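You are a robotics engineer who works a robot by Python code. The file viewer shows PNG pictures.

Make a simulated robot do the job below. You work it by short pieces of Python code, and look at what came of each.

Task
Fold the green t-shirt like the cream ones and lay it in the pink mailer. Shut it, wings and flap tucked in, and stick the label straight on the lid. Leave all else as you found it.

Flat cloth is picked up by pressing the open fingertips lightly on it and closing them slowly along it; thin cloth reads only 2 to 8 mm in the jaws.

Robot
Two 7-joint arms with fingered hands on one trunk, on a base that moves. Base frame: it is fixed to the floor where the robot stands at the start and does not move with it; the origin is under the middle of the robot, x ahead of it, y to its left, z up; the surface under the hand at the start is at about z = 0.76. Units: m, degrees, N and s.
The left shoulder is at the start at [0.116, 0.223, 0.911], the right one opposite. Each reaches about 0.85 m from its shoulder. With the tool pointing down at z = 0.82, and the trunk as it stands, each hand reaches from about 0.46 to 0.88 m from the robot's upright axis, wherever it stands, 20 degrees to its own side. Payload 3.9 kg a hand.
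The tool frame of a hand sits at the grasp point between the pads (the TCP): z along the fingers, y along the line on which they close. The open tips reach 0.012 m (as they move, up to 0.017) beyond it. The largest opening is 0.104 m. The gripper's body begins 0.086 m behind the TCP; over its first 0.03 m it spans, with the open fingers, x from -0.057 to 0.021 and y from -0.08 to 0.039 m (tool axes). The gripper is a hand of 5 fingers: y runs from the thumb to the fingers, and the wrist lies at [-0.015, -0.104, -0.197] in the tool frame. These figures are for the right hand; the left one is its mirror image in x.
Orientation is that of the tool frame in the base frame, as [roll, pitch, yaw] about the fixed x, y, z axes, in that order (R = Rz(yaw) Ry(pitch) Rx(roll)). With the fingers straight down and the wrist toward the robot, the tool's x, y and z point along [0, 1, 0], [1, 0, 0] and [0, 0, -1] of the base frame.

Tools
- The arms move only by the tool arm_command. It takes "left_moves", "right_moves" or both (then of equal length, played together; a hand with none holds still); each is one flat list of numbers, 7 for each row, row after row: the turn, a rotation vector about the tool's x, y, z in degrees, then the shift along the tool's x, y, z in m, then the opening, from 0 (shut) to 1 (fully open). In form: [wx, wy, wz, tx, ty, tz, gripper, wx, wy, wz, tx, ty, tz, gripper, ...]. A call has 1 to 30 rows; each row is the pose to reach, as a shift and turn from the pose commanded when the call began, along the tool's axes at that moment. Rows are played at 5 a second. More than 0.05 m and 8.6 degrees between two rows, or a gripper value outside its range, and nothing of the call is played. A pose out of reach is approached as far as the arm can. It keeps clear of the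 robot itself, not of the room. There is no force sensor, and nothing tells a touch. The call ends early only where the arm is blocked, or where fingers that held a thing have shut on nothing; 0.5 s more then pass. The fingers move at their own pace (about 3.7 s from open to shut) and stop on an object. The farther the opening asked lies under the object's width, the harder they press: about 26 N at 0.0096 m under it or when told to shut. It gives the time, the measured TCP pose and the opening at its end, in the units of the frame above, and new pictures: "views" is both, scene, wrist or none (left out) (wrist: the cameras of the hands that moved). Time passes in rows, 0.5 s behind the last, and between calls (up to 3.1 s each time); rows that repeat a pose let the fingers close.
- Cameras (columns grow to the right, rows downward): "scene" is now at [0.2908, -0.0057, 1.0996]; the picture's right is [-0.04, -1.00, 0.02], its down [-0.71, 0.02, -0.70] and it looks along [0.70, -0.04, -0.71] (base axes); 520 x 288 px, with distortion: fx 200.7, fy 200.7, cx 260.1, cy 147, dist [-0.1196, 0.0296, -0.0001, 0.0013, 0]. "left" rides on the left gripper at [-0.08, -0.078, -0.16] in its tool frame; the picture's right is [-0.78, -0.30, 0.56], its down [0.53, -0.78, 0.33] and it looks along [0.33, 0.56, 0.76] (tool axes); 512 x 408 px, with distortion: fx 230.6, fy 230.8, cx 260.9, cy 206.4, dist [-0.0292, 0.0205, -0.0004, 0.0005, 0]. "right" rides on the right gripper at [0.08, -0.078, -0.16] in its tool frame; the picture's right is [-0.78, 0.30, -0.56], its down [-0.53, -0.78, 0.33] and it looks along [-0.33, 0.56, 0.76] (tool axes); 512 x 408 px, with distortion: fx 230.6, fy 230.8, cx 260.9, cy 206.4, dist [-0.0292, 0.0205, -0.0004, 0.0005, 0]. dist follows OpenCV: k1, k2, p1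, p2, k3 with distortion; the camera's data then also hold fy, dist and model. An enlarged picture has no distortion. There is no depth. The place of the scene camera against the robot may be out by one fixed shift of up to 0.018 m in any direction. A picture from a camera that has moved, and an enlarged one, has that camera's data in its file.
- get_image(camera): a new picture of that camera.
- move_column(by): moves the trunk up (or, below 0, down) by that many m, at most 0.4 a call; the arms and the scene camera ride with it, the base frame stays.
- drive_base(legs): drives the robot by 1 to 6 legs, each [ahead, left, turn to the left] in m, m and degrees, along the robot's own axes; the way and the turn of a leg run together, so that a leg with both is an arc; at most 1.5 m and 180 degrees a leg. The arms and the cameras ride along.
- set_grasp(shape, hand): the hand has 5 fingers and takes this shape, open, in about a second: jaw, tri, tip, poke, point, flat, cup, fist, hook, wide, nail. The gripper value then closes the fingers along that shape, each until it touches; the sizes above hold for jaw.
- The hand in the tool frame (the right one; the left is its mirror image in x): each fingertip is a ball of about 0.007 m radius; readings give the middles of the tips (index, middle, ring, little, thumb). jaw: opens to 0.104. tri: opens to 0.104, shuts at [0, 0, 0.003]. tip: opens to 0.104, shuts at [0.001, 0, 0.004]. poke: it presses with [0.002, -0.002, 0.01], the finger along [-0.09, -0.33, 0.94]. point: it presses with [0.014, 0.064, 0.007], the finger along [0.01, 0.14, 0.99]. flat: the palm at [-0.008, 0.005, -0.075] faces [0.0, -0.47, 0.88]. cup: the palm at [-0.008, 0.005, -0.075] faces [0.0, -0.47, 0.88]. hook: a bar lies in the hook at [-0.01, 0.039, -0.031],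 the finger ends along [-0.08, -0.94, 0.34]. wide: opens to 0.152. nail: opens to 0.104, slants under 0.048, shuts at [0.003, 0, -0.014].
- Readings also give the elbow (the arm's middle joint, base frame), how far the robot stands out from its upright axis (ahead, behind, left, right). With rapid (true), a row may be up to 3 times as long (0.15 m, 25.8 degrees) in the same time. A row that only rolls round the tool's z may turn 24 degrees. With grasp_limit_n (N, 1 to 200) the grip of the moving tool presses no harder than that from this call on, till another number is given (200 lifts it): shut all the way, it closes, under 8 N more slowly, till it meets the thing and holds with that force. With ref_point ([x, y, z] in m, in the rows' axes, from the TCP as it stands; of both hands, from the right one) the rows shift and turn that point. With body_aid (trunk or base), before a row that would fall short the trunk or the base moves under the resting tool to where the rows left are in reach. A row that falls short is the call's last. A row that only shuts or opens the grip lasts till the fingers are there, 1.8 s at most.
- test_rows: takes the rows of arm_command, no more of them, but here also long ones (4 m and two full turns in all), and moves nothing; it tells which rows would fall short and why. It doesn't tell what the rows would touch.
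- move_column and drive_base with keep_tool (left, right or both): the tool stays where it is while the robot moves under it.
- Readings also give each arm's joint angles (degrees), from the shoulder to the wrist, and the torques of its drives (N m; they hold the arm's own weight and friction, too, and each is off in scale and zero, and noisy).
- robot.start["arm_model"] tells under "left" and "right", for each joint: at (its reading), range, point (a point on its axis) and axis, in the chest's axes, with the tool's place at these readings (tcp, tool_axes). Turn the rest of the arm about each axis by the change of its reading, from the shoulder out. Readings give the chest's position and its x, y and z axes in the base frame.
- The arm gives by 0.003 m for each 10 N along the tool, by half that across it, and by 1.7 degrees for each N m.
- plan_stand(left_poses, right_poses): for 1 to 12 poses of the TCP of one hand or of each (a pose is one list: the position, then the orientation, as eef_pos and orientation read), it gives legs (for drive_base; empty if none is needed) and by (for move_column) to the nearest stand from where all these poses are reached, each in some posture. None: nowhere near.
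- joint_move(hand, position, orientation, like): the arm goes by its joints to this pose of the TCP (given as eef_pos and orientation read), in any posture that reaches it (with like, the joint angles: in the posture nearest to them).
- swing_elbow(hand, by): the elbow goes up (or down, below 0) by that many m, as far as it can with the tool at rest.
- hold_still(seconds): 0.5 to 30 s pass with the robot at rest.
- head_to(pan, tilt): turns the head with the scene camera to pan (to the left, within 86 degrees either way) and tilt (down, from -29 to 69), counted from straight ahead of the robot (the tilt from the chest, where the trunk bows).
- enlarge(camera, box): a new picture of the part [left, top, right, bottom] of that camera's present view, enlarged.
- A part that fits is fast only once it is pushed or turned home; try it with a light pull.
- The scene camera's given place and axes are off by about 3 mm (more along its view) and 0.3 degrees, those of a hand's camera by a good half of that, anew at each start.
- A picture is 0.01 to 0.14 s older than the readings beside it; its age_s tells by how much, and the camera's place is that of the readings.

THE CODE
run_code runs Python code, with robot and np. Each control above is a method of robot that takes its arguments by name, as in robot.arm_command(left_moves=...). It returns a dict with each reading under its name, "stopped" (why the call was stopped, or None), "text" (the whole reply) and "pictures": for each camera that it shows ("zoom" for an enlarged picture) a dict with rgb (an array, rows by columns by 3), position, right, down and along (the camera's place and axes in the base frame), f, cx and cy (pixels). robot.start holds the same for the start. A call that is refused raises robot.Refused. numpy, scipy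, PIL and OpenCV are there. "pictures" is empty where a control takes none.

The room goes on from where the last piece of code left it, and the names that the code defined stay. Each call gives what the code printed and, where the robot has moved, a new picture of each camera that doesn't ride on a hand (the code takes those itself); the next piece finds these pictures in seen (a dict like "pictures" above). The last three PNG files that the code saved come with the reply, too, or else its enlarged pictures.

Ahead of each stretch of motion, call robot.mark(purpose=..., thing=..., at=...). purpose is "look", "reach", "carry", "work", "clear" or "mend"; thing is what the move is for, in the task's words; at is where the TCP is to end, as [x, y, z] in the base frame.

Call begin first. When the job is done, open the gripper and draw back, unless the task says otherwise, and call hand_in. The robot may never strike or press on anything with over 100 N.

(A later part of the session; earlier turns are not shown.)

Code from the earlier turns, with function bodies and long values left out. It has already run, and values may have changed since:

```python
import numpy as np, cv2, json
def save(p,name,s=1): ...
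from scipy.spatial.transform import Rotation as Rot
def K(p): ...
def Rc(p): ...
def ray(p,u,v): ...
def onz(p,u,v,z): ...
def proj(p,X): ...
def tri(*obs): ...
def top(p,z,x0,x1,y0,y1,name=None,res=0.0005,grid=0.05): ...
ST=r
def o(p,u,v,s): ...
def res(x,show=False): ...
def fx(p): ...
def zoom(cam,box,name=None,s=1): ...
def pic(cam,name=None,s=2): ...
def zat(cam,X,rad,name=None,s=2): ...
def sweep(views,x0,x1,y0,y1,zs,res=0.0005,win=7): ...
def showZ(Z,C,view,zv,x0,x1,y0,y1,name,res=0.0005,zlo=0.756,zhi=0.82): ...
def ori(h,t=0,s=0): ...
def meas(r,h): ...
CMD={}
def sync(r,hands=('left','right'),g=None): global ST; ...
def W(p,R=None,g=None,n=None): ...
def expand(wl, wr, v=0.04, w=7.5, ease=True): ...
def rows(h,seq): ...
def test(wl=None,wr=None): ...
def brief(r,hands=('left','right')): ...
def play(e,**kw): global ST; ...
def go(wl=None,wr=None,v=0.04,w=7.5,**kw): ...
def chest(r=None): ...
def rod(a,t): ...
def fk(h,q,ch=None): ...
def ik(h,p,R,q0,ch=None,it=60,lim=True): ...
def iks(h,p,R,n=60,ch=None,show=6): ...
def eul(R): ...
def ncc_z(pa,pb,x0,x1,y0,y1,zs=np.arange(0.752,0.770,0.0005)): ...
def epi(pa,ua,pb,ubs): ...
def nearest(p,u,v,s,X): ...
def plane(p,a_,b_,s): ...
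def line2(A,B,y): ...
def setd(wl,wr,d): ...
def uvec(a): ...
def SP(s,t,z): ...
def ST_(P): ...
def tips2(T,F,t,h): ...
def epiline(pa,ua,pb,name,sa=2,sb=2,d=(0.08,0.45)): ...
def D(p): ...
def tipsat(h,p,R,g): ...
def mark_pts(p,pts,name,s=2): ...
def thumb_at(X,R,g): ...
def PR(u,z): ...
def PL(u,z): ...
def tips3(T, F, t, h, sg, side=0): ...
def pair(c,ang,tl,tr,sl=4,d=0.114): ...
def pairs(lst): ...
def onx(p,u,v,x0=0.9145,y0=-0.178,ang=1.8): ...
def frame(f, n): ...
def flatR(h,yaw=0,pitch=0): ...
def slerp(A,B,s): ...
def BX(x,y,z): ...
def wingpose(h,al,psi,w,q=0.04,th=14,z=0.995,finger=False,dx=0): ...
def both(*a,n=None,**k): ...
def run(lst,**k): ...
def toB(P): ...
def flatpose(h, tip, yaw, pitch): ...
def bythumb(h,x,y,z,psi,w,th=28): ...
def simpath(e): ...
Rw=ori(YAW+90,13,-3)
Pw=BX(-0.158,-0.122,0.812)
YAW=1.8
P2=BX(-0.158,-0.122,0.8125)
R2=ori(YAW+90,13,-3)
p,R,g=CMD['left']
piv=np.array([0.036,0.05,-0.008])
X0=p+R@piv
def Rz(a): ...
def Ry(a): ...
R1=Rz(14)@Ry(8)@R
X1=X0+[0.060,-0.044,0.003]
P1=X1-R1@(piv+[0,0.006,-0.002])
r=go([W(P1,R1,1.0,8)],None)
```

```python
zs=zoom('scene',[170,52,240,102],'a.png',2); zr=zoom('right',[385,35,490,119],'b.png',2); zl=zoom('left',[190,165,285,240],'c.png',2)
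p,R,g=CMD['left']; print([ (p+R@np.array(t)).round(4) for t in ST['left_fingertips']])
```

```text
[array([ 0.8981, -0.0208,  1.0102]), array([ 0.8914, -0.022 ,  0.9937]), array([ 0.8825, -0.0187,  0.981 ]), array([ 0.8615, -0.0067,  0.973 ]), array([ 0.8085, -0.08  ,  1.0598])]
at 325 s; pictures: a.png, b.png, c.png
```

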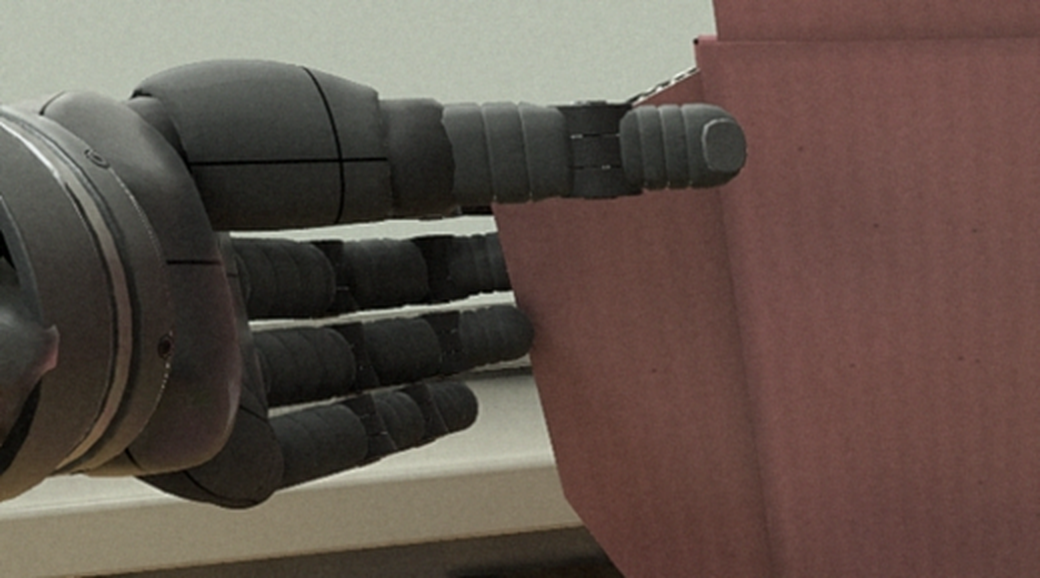

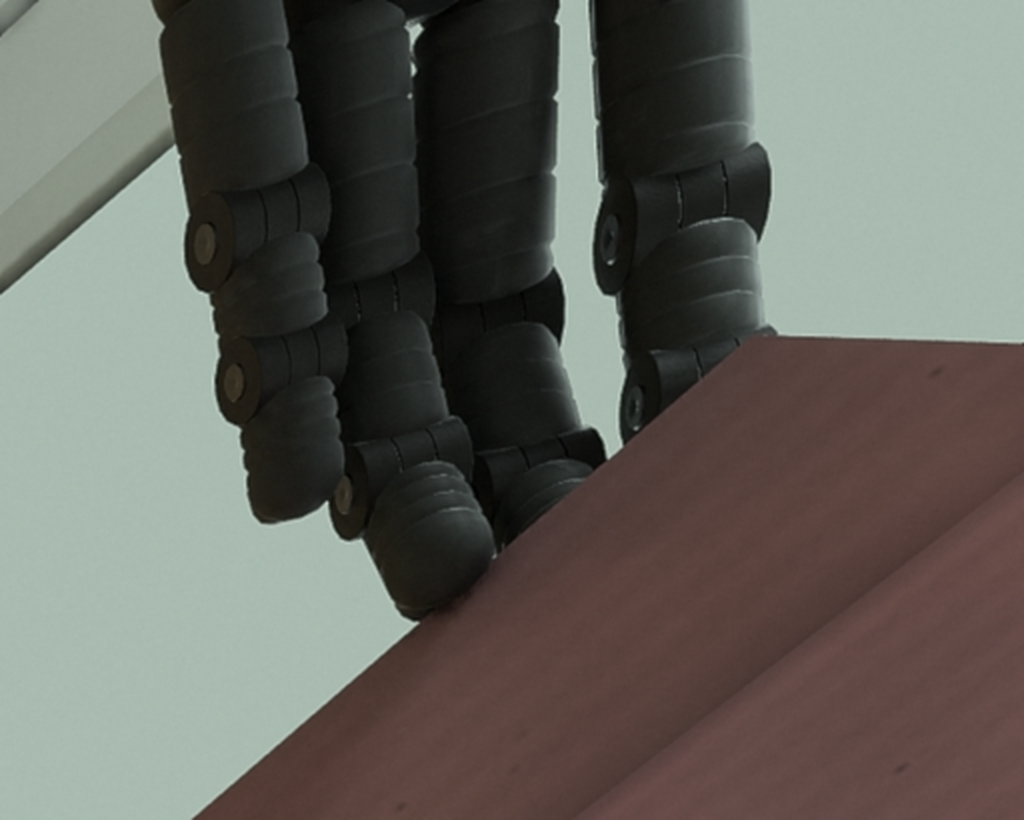

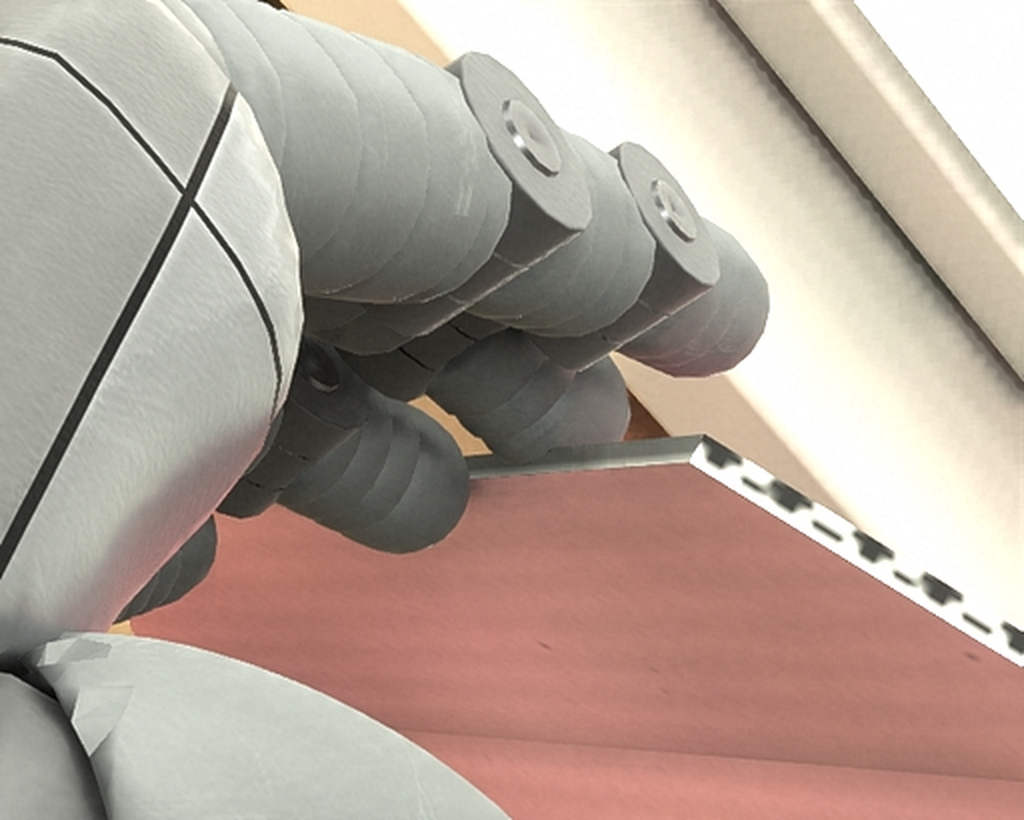

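```python
p,R,g=CMD['left']
robot.mark(purpose='clear',thing='wings of the pink mailer',at=(p+[-0.003,0.024,0]).tolist())
r=go([W(p+[-0.003,0.024,0.0],None,None,3)],None)
print(r['left_fingertips'])
ps=pic('scene','a.png',2); zr=zoom('right',[385,20,490,104],'b.png',2); pl=pic('left','c.png',2)
```

```text
left pos [ 0.848  -0.0254  1.0319] err mm [-0.7 -0.8 -0. ] ang err 0.2 w 0.0966 q [66.0, 47.1, -43.1, 115.3, 41.0, -67.2, 142.8] elbow [0.54, 0.324, 0.971] tq [12.24, 3.1, 7.09, 2.0, -0.64, 0.84, -0.04]
t 326.3 stopped None chest [0.2342, -0.0896, 1.0847]
[[-0.0066, 0.0579, 0.0025], [0.0115, 0.057, 0.0039], [0.0269, 0.0589, 0.0004], [0.0435, 0.0558, -0.0181], [-0.0001, -0.0602, 0.0008]]
at 327 s; pictures: scene, a.png, b.png, c.png
```

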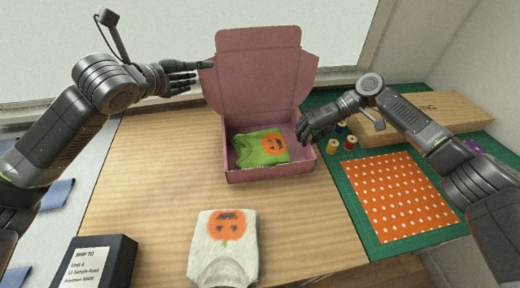

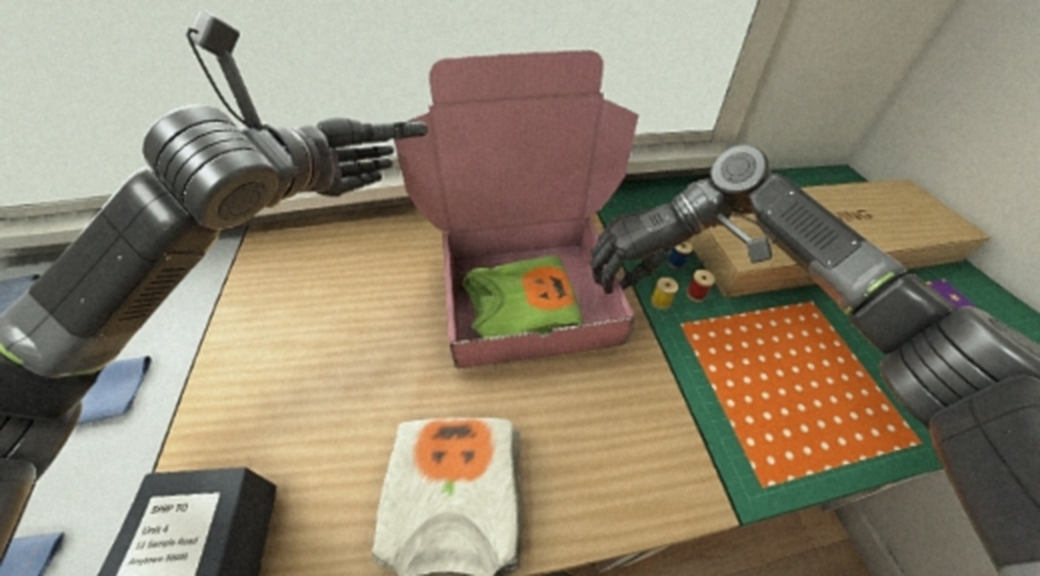

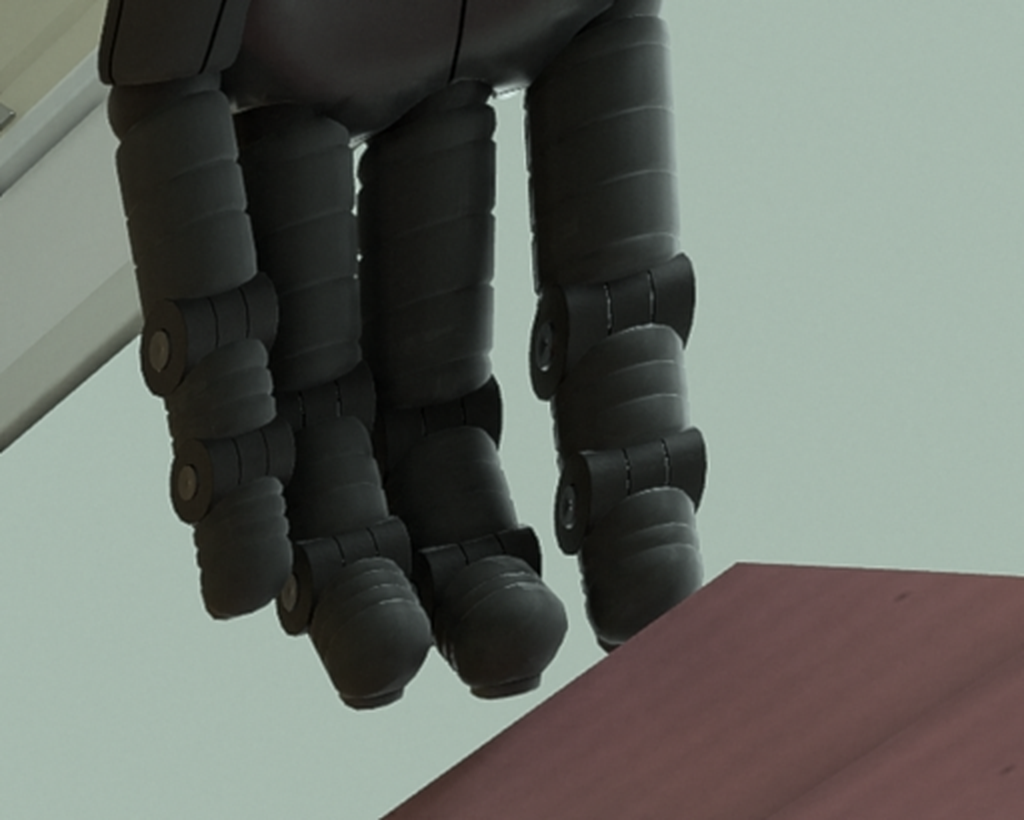

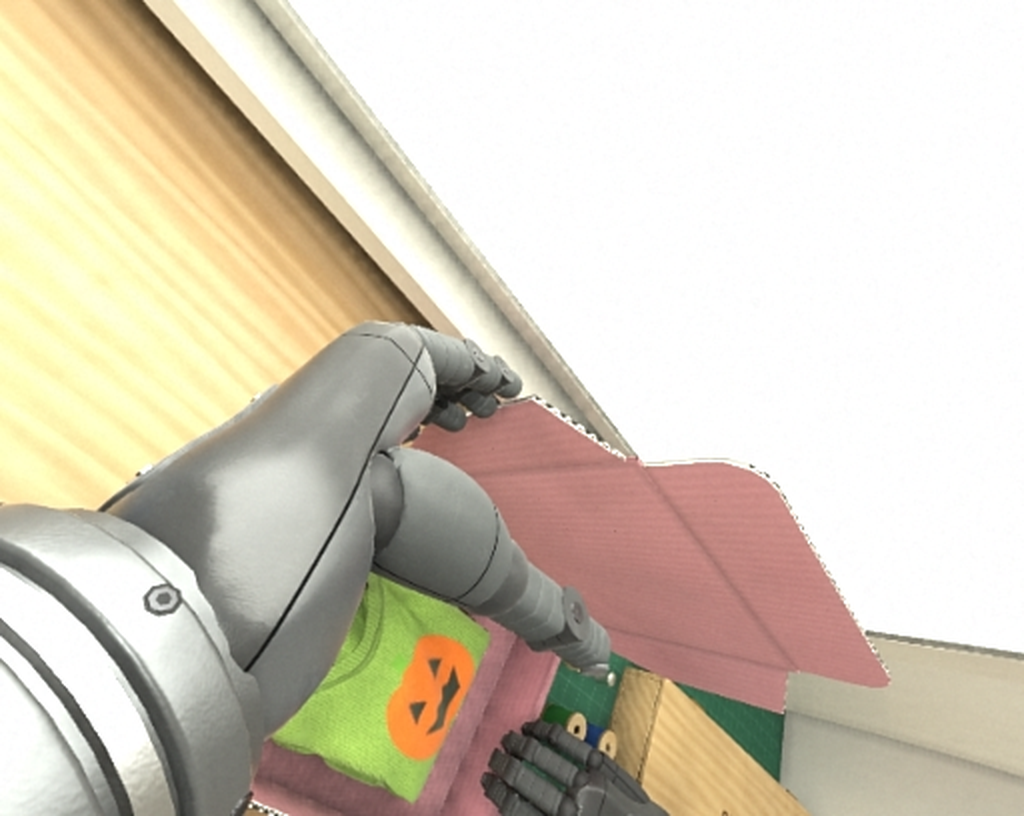

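```python
zs=zoom('scene',[175,15,345,110],'a.png',2); z1=zoom('scene',[170,95,350,195],'b.png',2); zl=zoom('left',[195,160,455,368],'c.png',2)
```

```text
at 330 s; pictures: a.png, b.png, c.png
```

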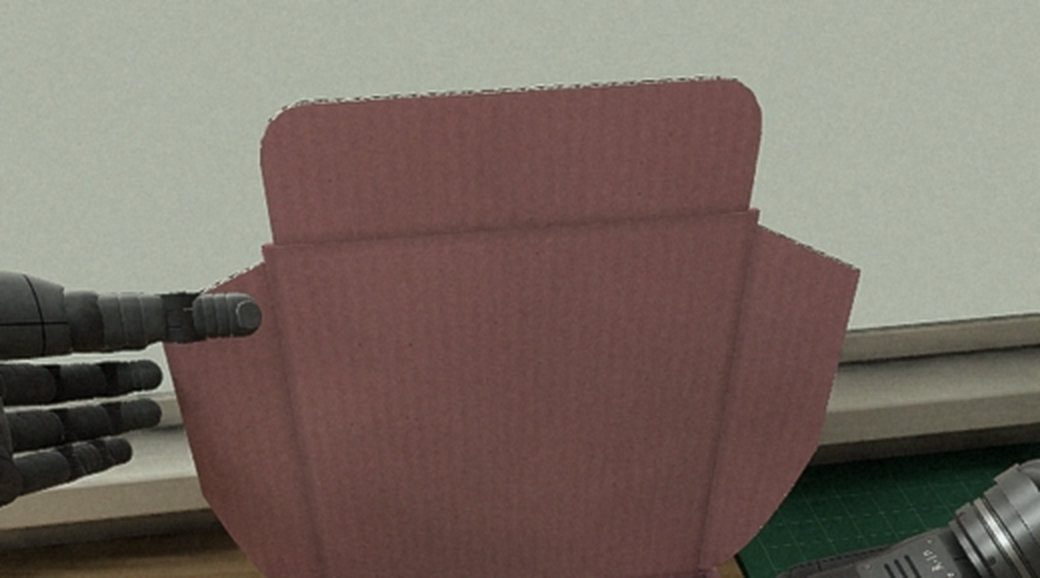

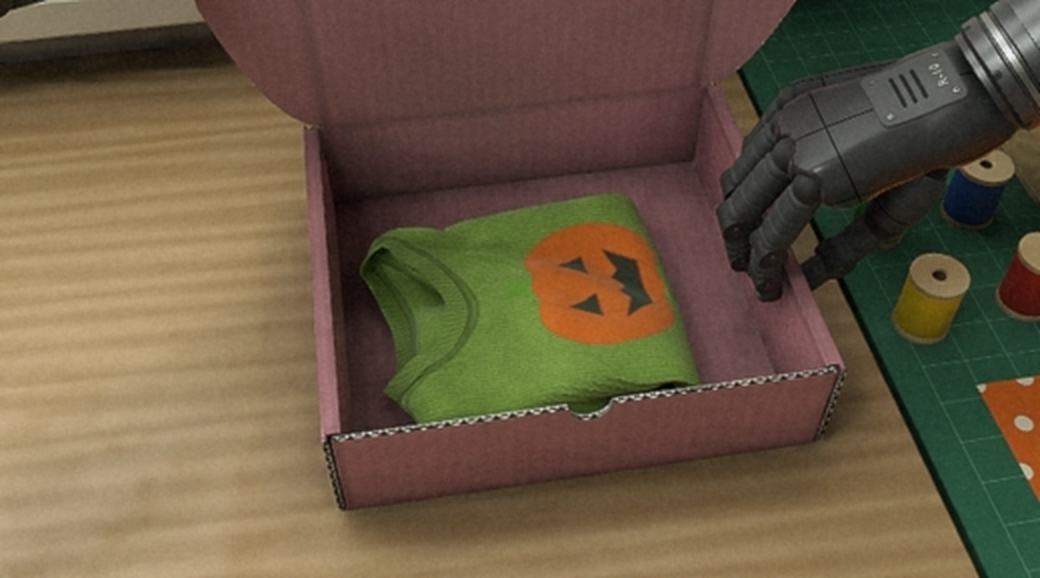

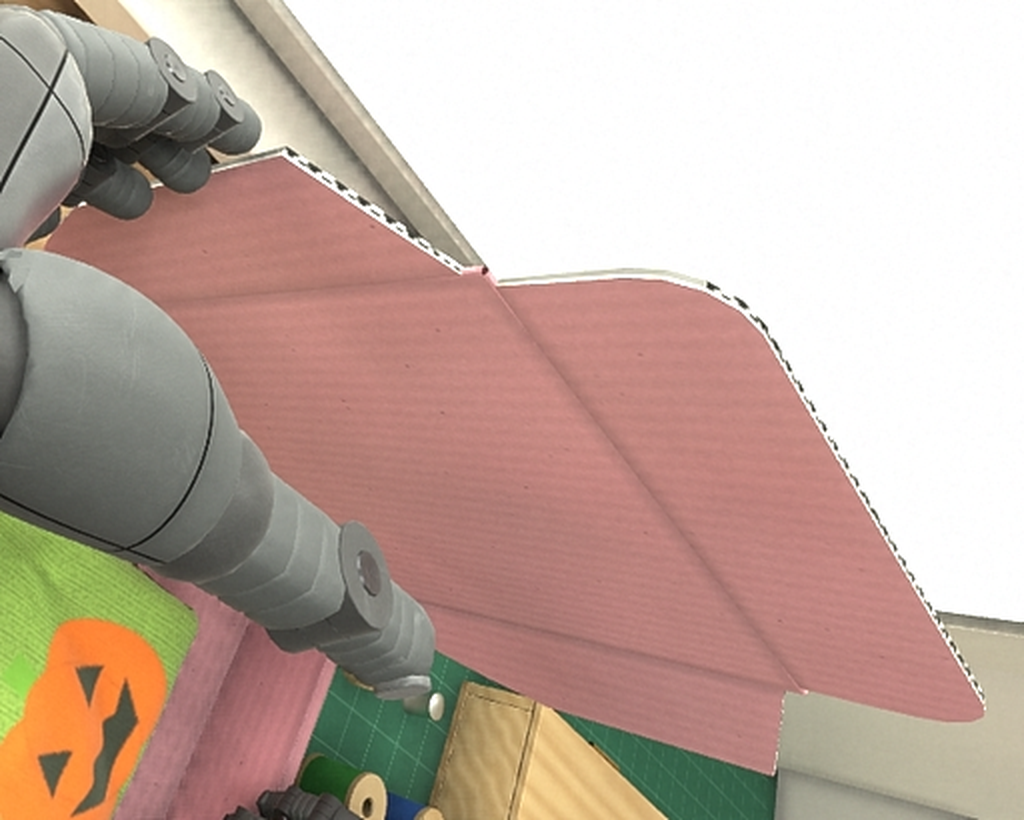

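```python
pr=pic('right','a.png',2); zc=zoom('scene',[150,190,320,288],'b.png',2); zf=zoom('left',[190,150,285,225],'c.png',2)
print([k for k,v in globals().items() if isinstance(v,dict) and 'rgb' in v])
```

```text
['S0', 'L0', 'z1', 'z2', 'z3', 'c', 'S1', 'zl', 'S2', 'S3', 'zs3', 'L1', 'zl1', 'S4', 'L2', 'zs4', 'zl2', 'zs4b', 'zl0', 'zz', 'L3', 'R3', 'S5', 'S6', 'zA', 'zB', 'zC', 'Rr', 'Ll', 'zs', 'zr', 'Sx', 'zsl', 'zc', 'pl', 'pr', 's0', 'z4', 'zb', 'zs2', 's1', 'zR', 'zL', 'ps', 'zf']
at 333 s; pictures: a.png, b.png, c.png
```

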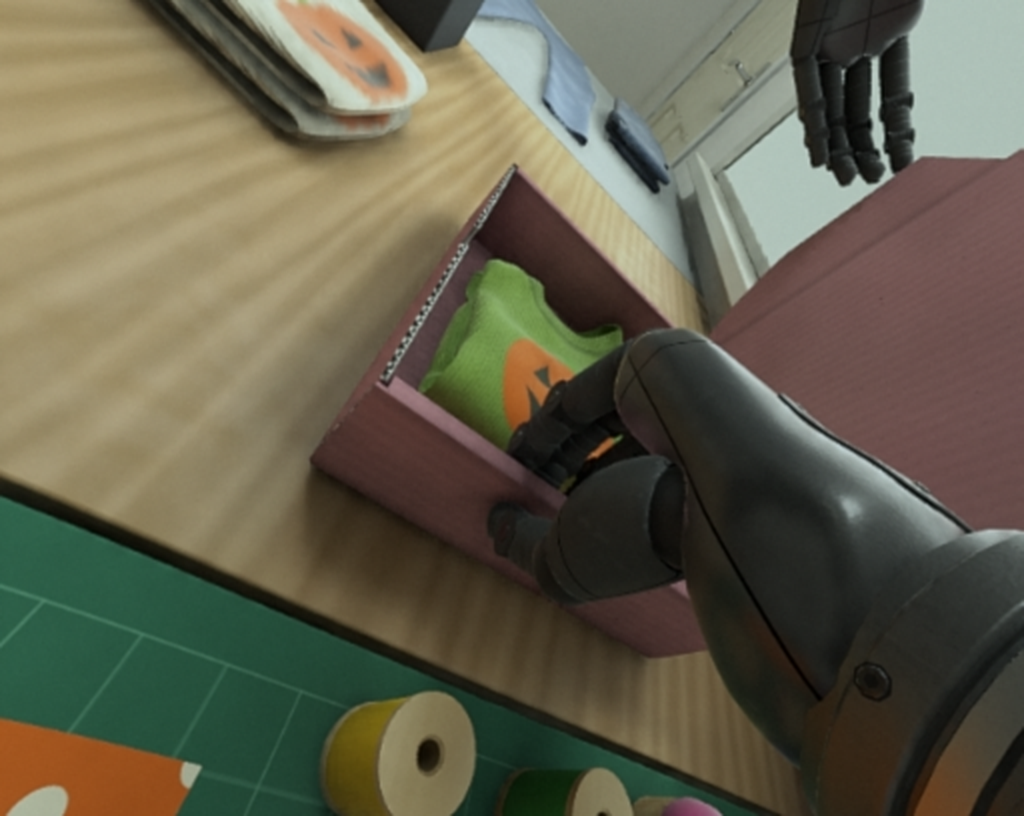

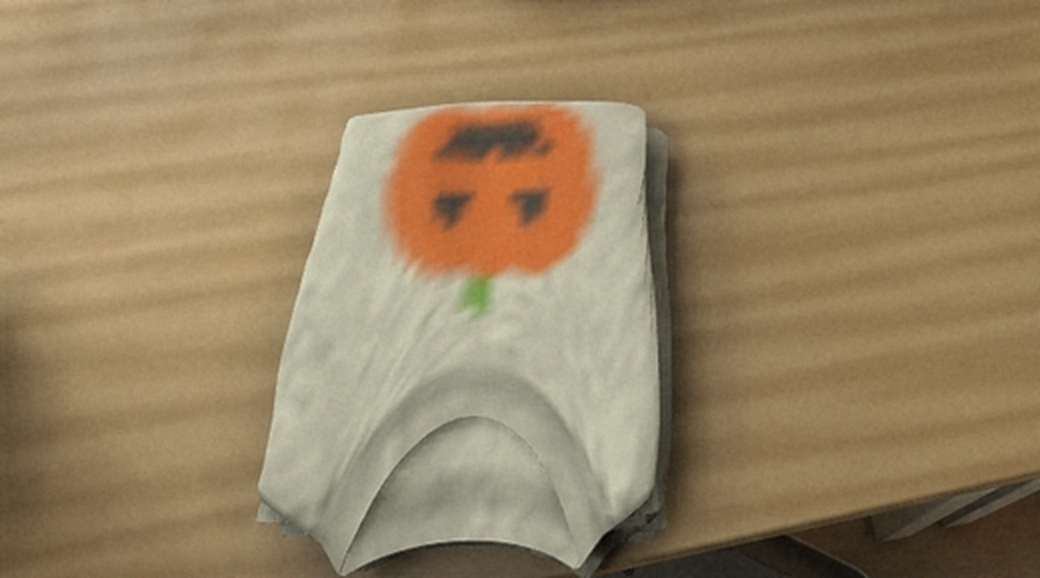

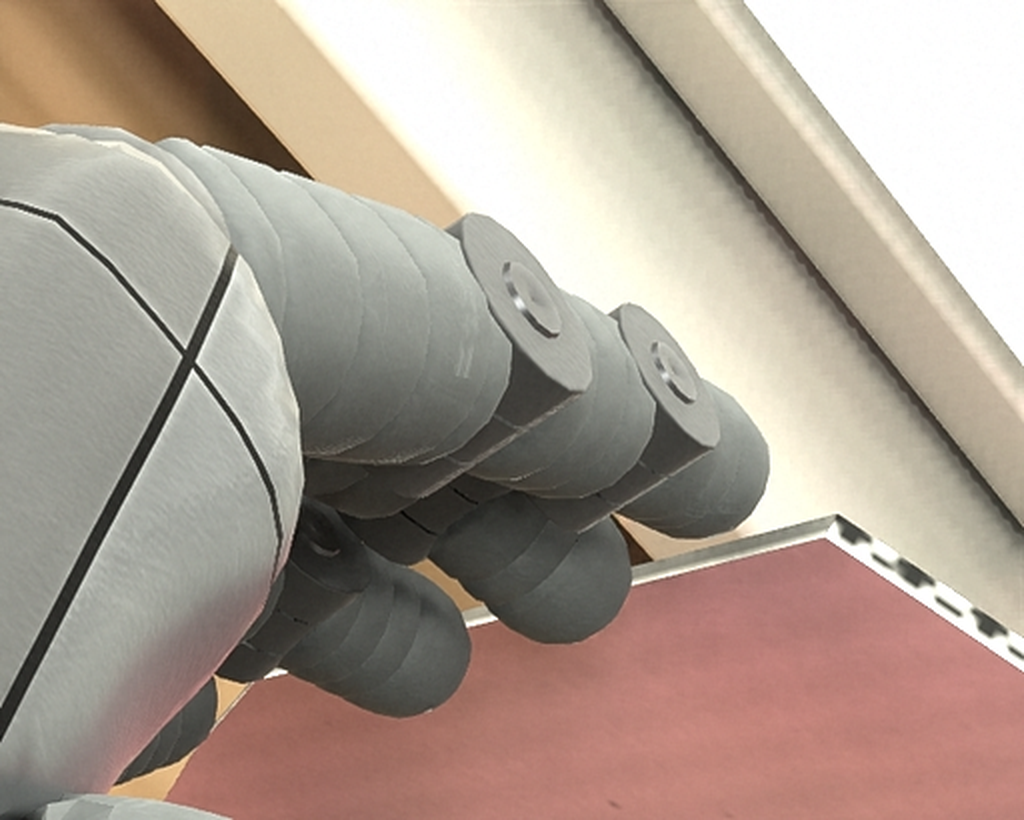

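```python
FL,e1=tri(o(z1,322,437,2),o(pr,517,164,2)); FR,e2=tri(o(z1,845,365,2),o(pr,385,388,2)); print('FL',FL.round(4),e1,'FR',FR.round(4),e2)
TL,e1=tri(o(zs,262,246,2),o(zl,485,270,2)); TR,e2=tri(o(zs,759,209,2),o(zl,808,692,2)); print('TL',TL.round(4),e1,'TR',TR.round(4),e2)
fL,e1=tri(o(zs,300,102,2),o(zl,752,320,2)); fR,e2=tri(o(zs,722,77,2),o(zl,980,695,2)); print('flap',fL.round(4),e1,fR.round(4),e2)
wR,e2=tri(o(zs,860,270,2),o(zl,775,774,2)); wL,e1=tri(o(zl,285,152,2),o(pr,918,158,2)); print('wings',wL.round(4),e1,wR.round(4),e2)
print('stack now',[onz(*o(zc,u,v,2),0.80).round(3) for u,v in [(350,117),(645,107),(340,575),(580,572),(478,290)]])
print('stack before',[onz(*o(ps,u,v,2),0.80).round(3) for u,v in [(376,408),(484,387),(407,552),(491,532),(433,456)]])
p,R,g=CMD['left']
def onplane(ob,P0,n):
    oo,d=ray(*ob); return oo+d*((P0-oo)@n)/(d@n)
for nm,uv,xx in (('PIP',(533,298),-0.0185),('DIP',(674,371),-0.0155)):
    X=onplane(o(zf,*uv,2),p+R[:,0]*xx,R[:,0]); print(nm,(R.T@(X-p)).round(4))
```

```text
FL [ 0.6877 -0.0574  0.8286] [0.0006, 0.0006] FR [ 0.6933 -0.3107  0.8281] [0.0005, 0.0005]
TL [ 0.9056 -0.0637  1.0417] [0.0011, 0.0011] TR [ 0.9096 -0.2956  1.0432] [0.0005, 0.0005]
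flap [ 0.9061 -0.0894  1.0978] [0.0015, 0.0015] [ 0.9089 -0.2696  1.099 ] [0.0008, 0.0008]
wings [ 0.8981 -0.008   1.018 ] [0.001, 0.001] [ 0.8961 -0.3466  1.0169] [0.0008, 0.0008]
stack now [array([0.597, 0.01 , 0.8  ]), array([ 0.583, -0.125,  0.8  ]), array([0.428, 0.004, 0.8  ]), array([ 0.417, -0.08 ,  0.8  ]), array([ 0.515, -0.047,  0.8  ])]
stack before [array([0.621, 0.042, 0.8  ]), array([ 0.633, -0.096,  0.8  ]), array([0.455, 0.   , 0.8  ]), array([ 0.463, -0.087,  0.8  ]), array([ 0.552, -0.029,  0.8  ])]
PIP [-0.0185  0.0451 -0.0402]
DIP [-0.0155  0.0546 -0.0143]
at 333 s; pictures: none, as the robot has not moved
```

```python
HB=np.array([0.9155,-0.179,0.826]); YAW=1.2
print(toB(TL),toB(TR),toB(fL),toB(fR),toB(wL),toB(wR))
CX,CZ=-0.008,1.0425; FLn=0.056
def idx_at(X,t,w,hd=-15):
    R=ori(YAW+hd,t,0); return np.array(X)-R@np.array([-0.006,w/2+0.0063,0.0038]),R,w/0.104
def thumbof(P,R,g): return P+R@np.array([0,-(g*0.052+0.008),0.0026])
def slant(w): return np.interp(w,[0,0.05,0.083,0.104],[27,10,-3,-11])
def flap_pose(beta,t,w,d=0.014,y=0.012,press=0.001):
    b=np.radians(beta); sg=np.radians(90-t+slant(w))
    if beta<90-np.degrees(sg):
        E=np.array([CX-FLn*np.sin(b),CZ+FLn*np.cos(b)])
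        X=E+d*np.array([np.cos(sg),-np.sin(sg)])+(0.0085-press)*np.array([np.sin(sg),np.cos(sg)])
    else:
        q=FLn-d; X=np.array([CX-q*np.sin(b),CZ+q*np.cos(b)])+(0.0085-press)*np.array([np.cos(b),np.sin(b)])
    return idx_at(BX(X[0],y,X[1]),t,w)
for b,t,w in [(0,67,0.056),(8,74,0.055),(16,81,0.054),(30,80,0.06),(50,76,0.072),(70,72,0.083),(90,66,0.09),(110,60,0.095),(130,55,0.095)]:
    P,R,g=flap_pose(b,t,w); print(b,'thumb',toB(thumbof(P,R,g))[[0,1]],round(thumbof(P,R,g)[2]-CZ,4),'wrist',(P+R@np.array([0.015,-0.104,-0.197])).round(3))
P,R,g=flap_pose(0,67,0.056); Th=thumbof(P,R,g)
def th_at(X,R,w): return np.array(X)-R@np.array([0,-(w/2+0.008),0.0026]),R,w/0.104
R0=CMD['left'][1]
app=[W([0.795,-0.06,1.06],slerp(R0,R,0.45),0.9),W(*th_at(Th+[-0.06,0.015,0.002],R,0.08)),W(*th_at(Th+[-0.004,0,0],R,0.076),3)]
e=expand(app+[W(*flap_pose(16,81,0.054)),W(*flap_pose(70,72,0.083)),W(*flap_pose(130,55,0.095))],None,w=8.4); print(len(e['left'])); simpath(e)
for p,R_,g_ in expand(app,None,w=8.4)['left'][::2]: print(np.round([toB(t) for t in tipsat('left',p,R_,g_)],3)[[0,2,3]].tolist())
```

```text
[-0.0075  0.1155  0.2157] [-0.0084 -0.1164  0.2172] [-0.0075  0.0898  0.2718] [-0.0085 -0.0905  0.273 ] [-0.0138  0.1714  0.192 ] [-0.0229 -0.1671  0.1909]
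0 thumb [-0.0182  0.0252] -0.0089 wrist [ 0.696 -0.089  1.049]
8 thumb [-0.018  0.023] -0.0097 wrist [ 0.696 -0.092  1.022]
16 thumb [-0.0177  0.0209] -0.0105 wrist [ 0.699 -0.094  0.995]
30 thumb [-0.0325  0.0214] -0.0211 wrist [ 0.684 -0.094  0.991]
50 thumb [-0.0552  0.0235] -0.0439 wrist [ 0.661 -0.092  0.989]
70 thumb [-0.0738  0.0259] -0.0694 wrist [ 0.644 -0.091  0.983]
90 thumb [-0.0905  0.0291] -0.0873 wrist [ 0.631 -0.089  0.99 ]
110 thumb [-0.1023  0.0322] -0.1014 wrist [ 0.625 -0.087  0.999]
130 thumb [-0.1049  0.0343] -0.1101 wrist [ 0.628 -0.087  1.007]
24
left [ 68.  46. -46. 118.  36. -70. 141.] [0.546 0.321 0.975] 0.0
left [ 76.  43. -58. 127.  17. -83. 128.] [0.568 0.302 0.999] 0.0
left [ 84.  37. -72. 123.  -1. -84. 110.] [0.594 0.267 1.022] 0.0
left [ 91.  31. -84. 113. -15. -77.  95.] [0.611 0.234 1.047] 0.0
left [ 92.  25. -87.  97. -19. -66.  95.] [0.621 0.203 1.053] 0.0
left [ 83.  26. -91. 105. -35. -76.  99.] [0.612 0.21  1.005] 0.0
left [ 84.  27. -88. 110. -15. -77.  90.] [0.611 0.216 1.011] 0.0
[[-0.023, 0.178, 0.195], [-0.04, 0.183, 0.166], [-0.117, 0.117, 0.23]]
[[-0.041, 0.166, 0.22], [-0.053, 0.179, 0.19], [-0.136, 0.105, 0.223]]
[[-0.062, 0.152, 0.243], [-0.068, 0.171, 0.216], [-0.152, 0.096, 0.218]]
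[[-0.068, 0.13, 0.262], [-0.07, 0.155, 0.239], [-0.15, 0.085, 0.212]]
[[-0.06, 0.101, 0.276], [-0.058, 0.13, 0.259], [-0.131, 0.071, 0.208]]
[[-0.052, 0.071, 0.287], [-0.049, 0.104, 0.276], [-0.11, 0.059, 0.207]]
[[-0.046, 0.041, 0.294], [-0.041, 0.075, 0.292], [-0.089, 0.047, 0.208]]
[[-0.024, 0.02, 0.295], [-0.019, 0.054, 0.296], [-0.059, 0.036, 0.21]]
[[0.012, 0.01, 0.291], [0.017, 0.044, 0.292], [-0.022, 0.025, 0.209]]
at 333 s; pictures: none, as the robot has not moved
```

```python
robot.mark(purpose='reach',thing='flap of the pink mailer',at=app[-1][0].tolist())
r=go(app,None,w=8.4)
zs=zoom('scene',[175,15,345,110],'a.png',2); pl=pic('left','b.png',2)
p,R,g=CMD['left']; print([ toB(p+R@np.array(t)) for t in ST['left_fingertips']])
```

```text
left pos [ 0.9076 -0.1595  1.0763] err mm [-0.3 -1.6 -0.6] ang err 0.2 w 0.0773 q [92.5, 25.5, -87.5, 97.4, -19.4, -66.6, 95.0] elbow [0.621, 0.204, 1.055] tq [15.16, 0.48, 8.04, 1.12, -1.04, 0.0, 0.12]
t 337.2 stopped None chest [0.2344, -0.0905, 1.085]
[array([0.0116, 0.0098, 0.2908]), array([0.0162, 0.0274, 0.2908]), array([0.0176, 0.0425, 0.2934]), array([0.0089, 0.0599, 0.2955]), array([-0.0218,  0.0257,  0.2078])]
at 337 s; pictures: scene, a.png, b.png
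```

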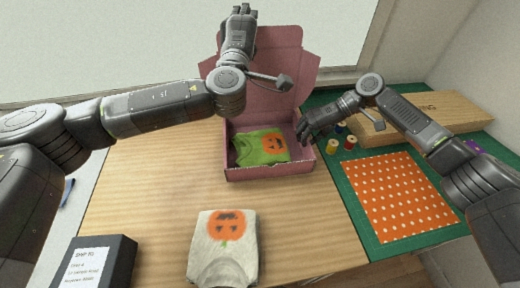

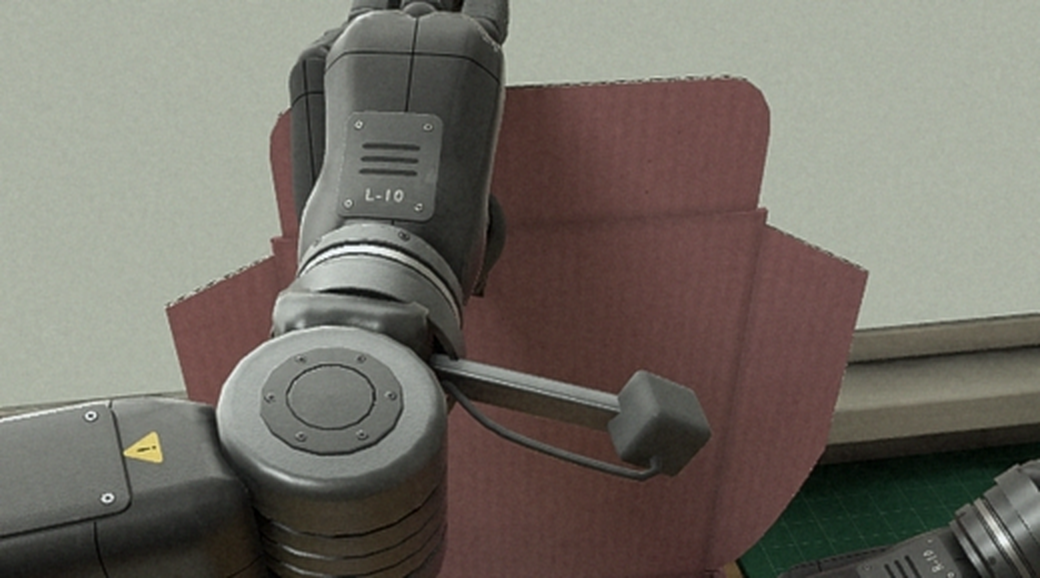

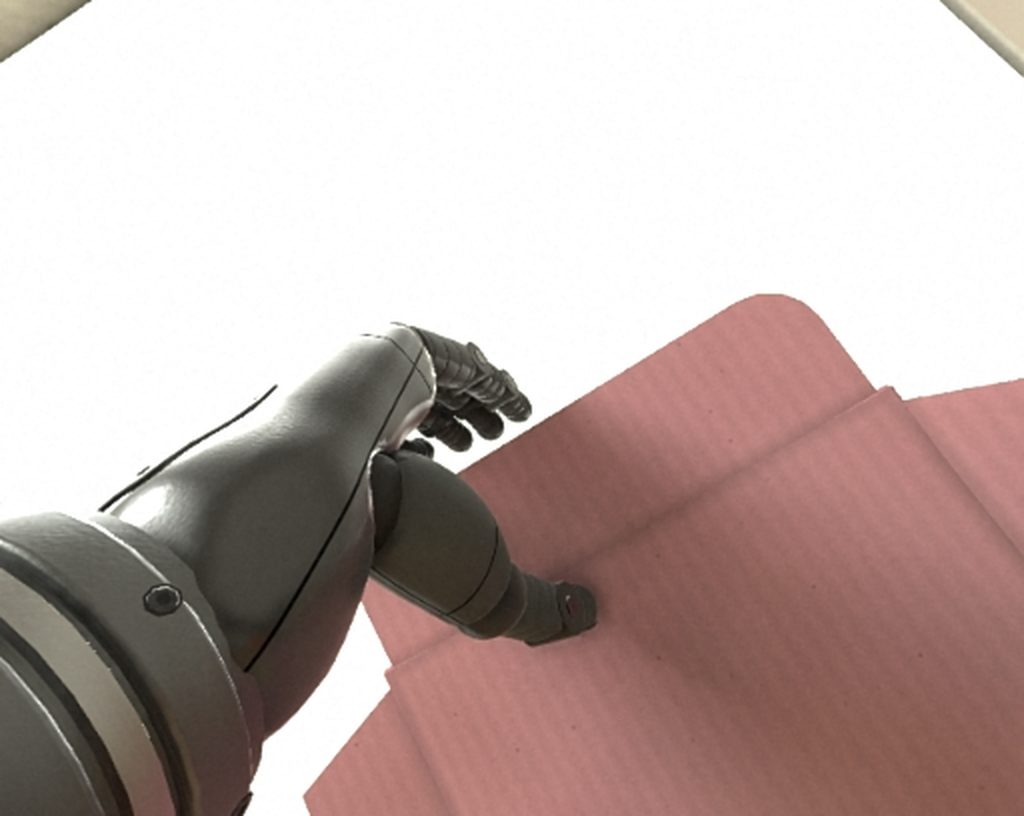

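```python
wl=[W(*flap_pose(0,67,0.056,d=0.016),4),W(*flap_pose(8,74,0.055,d=0.016),2),W(*flap_pose(16,81,0.054,d=0.016,press=0.002),2),W(*flap_pose(30,80,0.06,d=0.016,press=0.002),2),W(*flap_pose(50,76,0.070,d=0.016,press=0.002),2)]
robot.mark(purpose='work',thing='flap of the pink mailer',at=wl[-1][0].tolist())
r=go(wl,None)
p,R,g=CMD['left']; print([ toB(p+R@np.array(t)) for t in ST['left_fingertips']])
zs=zoom('scene',[175,15,345,110],'a.png',2); pl=pic('left','b.png',2)
```

```text
left pos [ 0.8675 -0.1583  1.0493] err mm [-2.2  0.3  8.2] ang err 1.0 w 0.0725 q [84.9, 25.9, -90.1, 102.2, -38.3, -74.0, 100.3] elbow [0.614, 0.207, 1.014] tq [6.87, -0.3, 2.47, 0.47, 1.58, 0.7, 0.14]
t 340.1 stopped None chest [0.2328, -0.0902, 1.0844]
[array([-0.0322,  0.0119,  0.2622]), array([-0.0291,  0.0283,  0.2544]), array([-0.0284,  0.0437,  0.2564]), array([-0.0372,  0.063 ,  0.2663]), array([-0.052 ,  0.0229,  0.1721])]
at 340 s; pictures: scene, a.png, b.png
```

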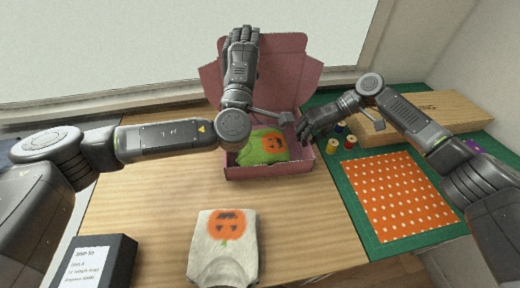

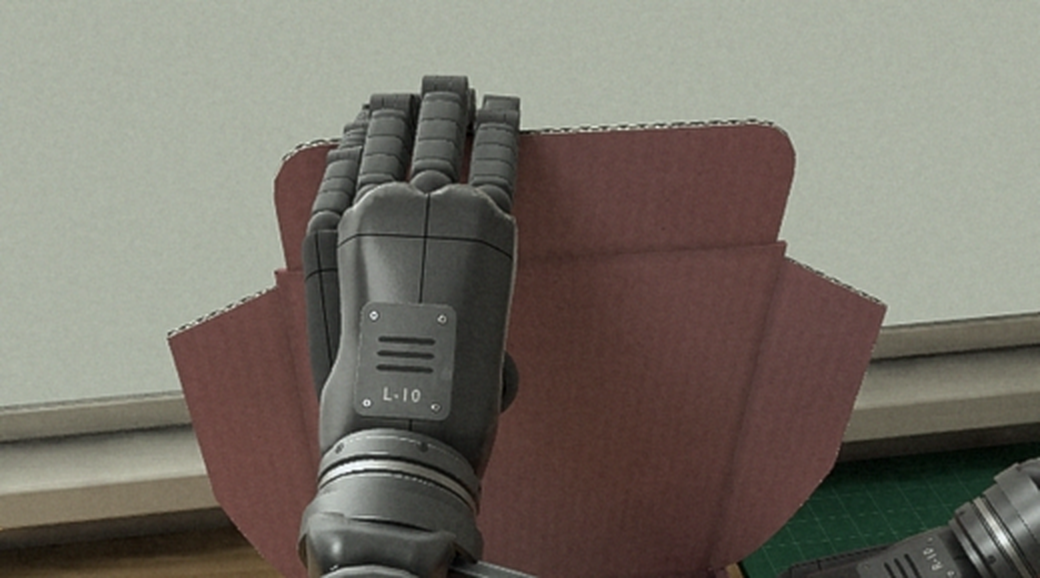

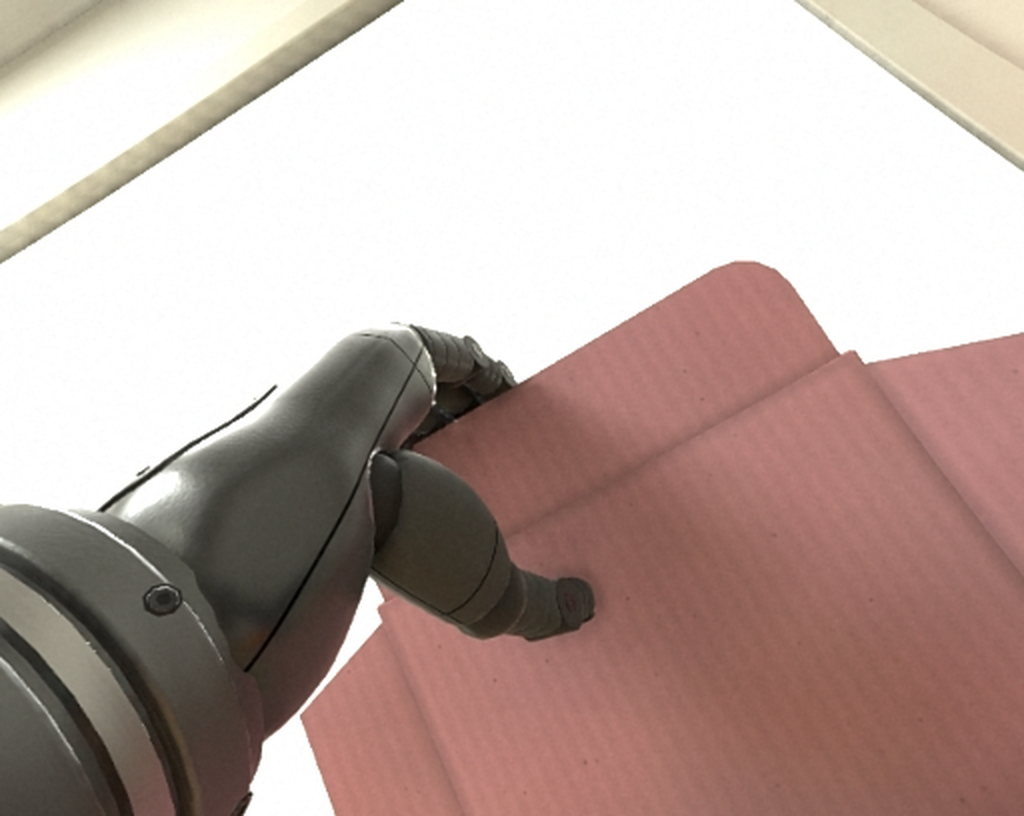

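```python
TR,e2=tri(o(zs,786,242,2),o(pl,853,351,2)); TL,e1=tri(o(zs,275,270,2),o(pl,379,606,2)); print('TR',toB(TR),e2,'TL',toB(TL),e1)
# flap's top edge: intersect the two view planes
def plane(a,b):
    o1,d1=ray(*a); o2,d2=ray(*b); n=np.cross(d1,d2); n/=np.linalg.norm(n); return o1,n
def at_y(ob_a,ob_b,y):
    (o1,n1),(o2,n2)=plane(*ob_a),plane(*ob_b); u=uvec(YAW+90)
    return np.linalg.solve(np.array([n1,n2,u]),[n1@o1,n2@o2,u@BX(0,y,0)])
print('edge',toB(at_y((o(zs,530,131,2),o(zs,750,122,2)),(o(pl,520,384,2),o(pl,720,267,2)),-0.04)))
print('crease',toB(at_y((o(zs,530,257,2),o(zs,775,244,2)),(o(pl,520,535,2),o(pl,840,357,2)),-0.04)))
pm,Rm=meas(ST,'left'); print([toB(pm+Rm@np.array(t)) for t in ST['left_fingertips']]); print(ST['left_fingertips'])
zf=zoom('left',[190,150,320,255],'a.png',2); pr=pic('right','b.png',2)
```

```text
TR [-0.0387 -0.1203  0.2151] [0.0009, 0.0009] TL [-0.0327  0.1102  0.2159] [0.0012, 0.0012]
edge [-0.0495 -0.04    0.2707]
crease [-0.036  -0.04    0.2147]
[array([-0.0351,  0.0121,  0.2705]), array([-0.032 ,  0.0285,  0.2629]), array([-0.0314,  0.0439,  0.2649]), array([-0.0404,  0.0632,  0.2747]), array([-0.0534,  0.0234,  0.1802])]
[[-0.0057, 0.0493, 0.0034], [0.0109, 0.0415, 0.004], [0.026, 0.0426, 0.0003], [0.0424, 0.0489, -0.0152], [-0.0002, -0.0434, 0.0038]]
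at 340 s; pictures: a.png, b.png
```

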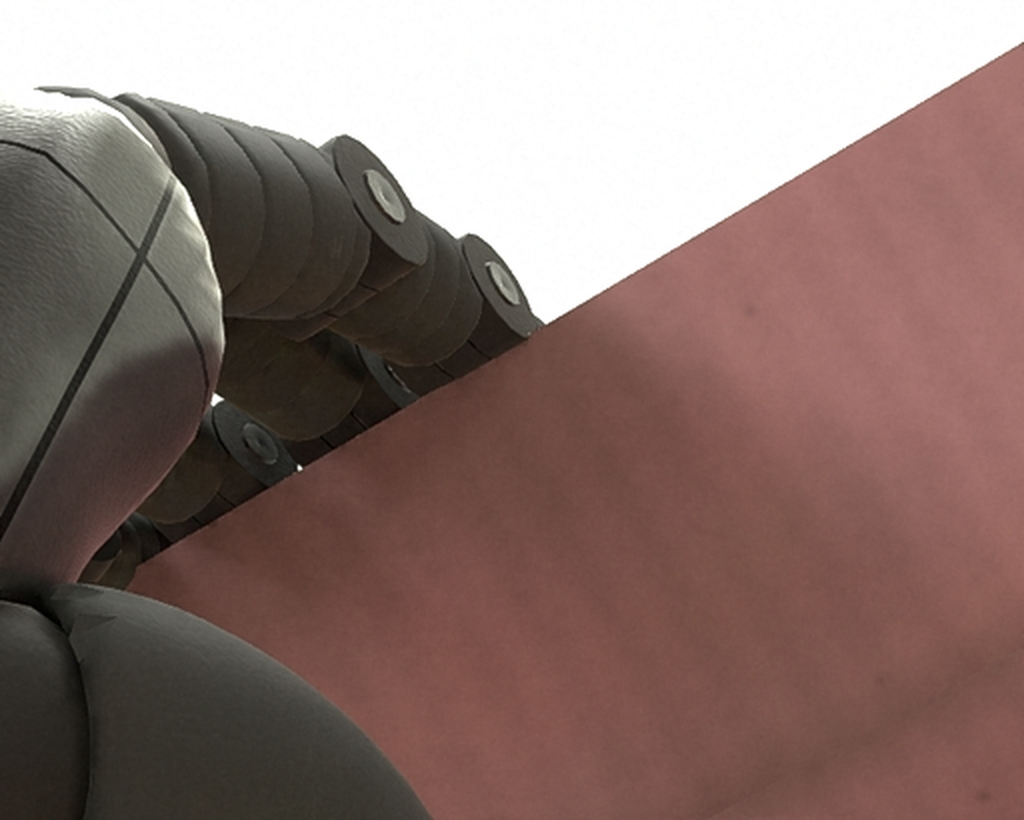

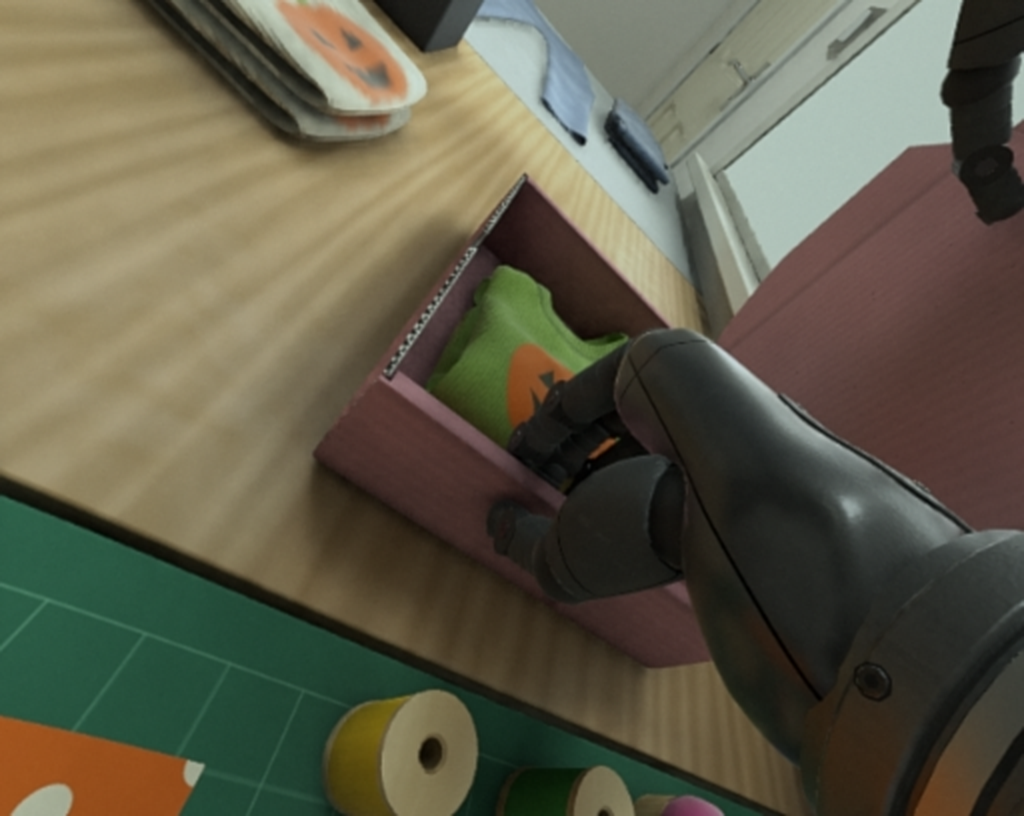

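```python
p,R,g=CMD['left']; I0=toB(p+R@np.array([-0.006,0.035+0.0063,0.0038])); print(I0)
wl=[W(*idx_at(BX(-0.028,0.012,0.826+I0[2]+0.003),86,0.07),3),W(*idx_at(BX(-0.014,0.012,0.826+I0[2]+0.003),94,0.07),4)]
simpath(expand(wl,None))
robot.mark(purpose='work',thing='flap of the pink mailer',at=wl[-1][0].tolist())
r=go(wl,None)
pm,Rm=meas(ST,'left'); print([toB(pm+Rm@np.array(t)) for t in ST['left_fingertips']]); print(ST['left_fingertips'])
zs=zoom('scene',[175,15,345,110],'a.png',2); pl=pic('left','b.png',2)
```

```text
[-0.0337  0.012   0.2543]
left [ 83.  25. -91.  99. -43. -73. 104.] [0.612 0.202 1.005] 0.0
left [ 83.  24. -92.  96. -48. -74. 107.] [0.612 0.198 1.001] 0.0
left [ 82.  23. -92.  93. -52. -74. 110.] [0.612 0.193 0.997] 0.0
left [ 82.  23. -93.  90. -55. -74. 113.] [0.612 0.189 0.995] 0.0
left [ 81.  22. -93.  88. -57. -74. 115.] [0.613 0.185 0.993] 0.0
left [ 81.  21. -94.  85. -60. -75. 118.] [0.613 0.18  0.991] 0.0
left [ 81.  20. -94.  82. -62. -75. 120.] [0.613 0.174 0.989] 0.0
left [ 81.  20. -94.  82. -62. -75. 120.] [0.613 0.174 0.989] 0.0
left pos [ 0.9002 -0.1617  1.0447] err mm [-1.6 -0.4  2.9] ang err 0.6 w 0.0662 q [81.0, 20.3, -93.9, 83.1, -62.8, -75.6, 119.2] elbow [0.614, 0.176, 0.99] tq [12.53, 0.3, 5.47, 1.36, 0.11, 0.23, 0.27]
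t 342.1 stopped None chest [0.2334, -0.0904, 1.085]
[array([-0.015 ,  0.0114,  0.251 ]), array([-0.0114,  0.0277,  0.2605]), array([-0.0112,  0.0432,  0.2614]), array([-0.0169,  0.0614,  0.2545]), array([-0.008 ,  0.0159,  0.1757])]
[[-0.0058, 0.0321, 0.004], [0.0109, 0.0415, 0.004], [0.026, 0.0426, 0.0003], [0.0421, 0.0364, -0.0104], [-0.0002, -0.0434, 0.0038]]
at 342 s; pictures: scene, a.png, b.png
```

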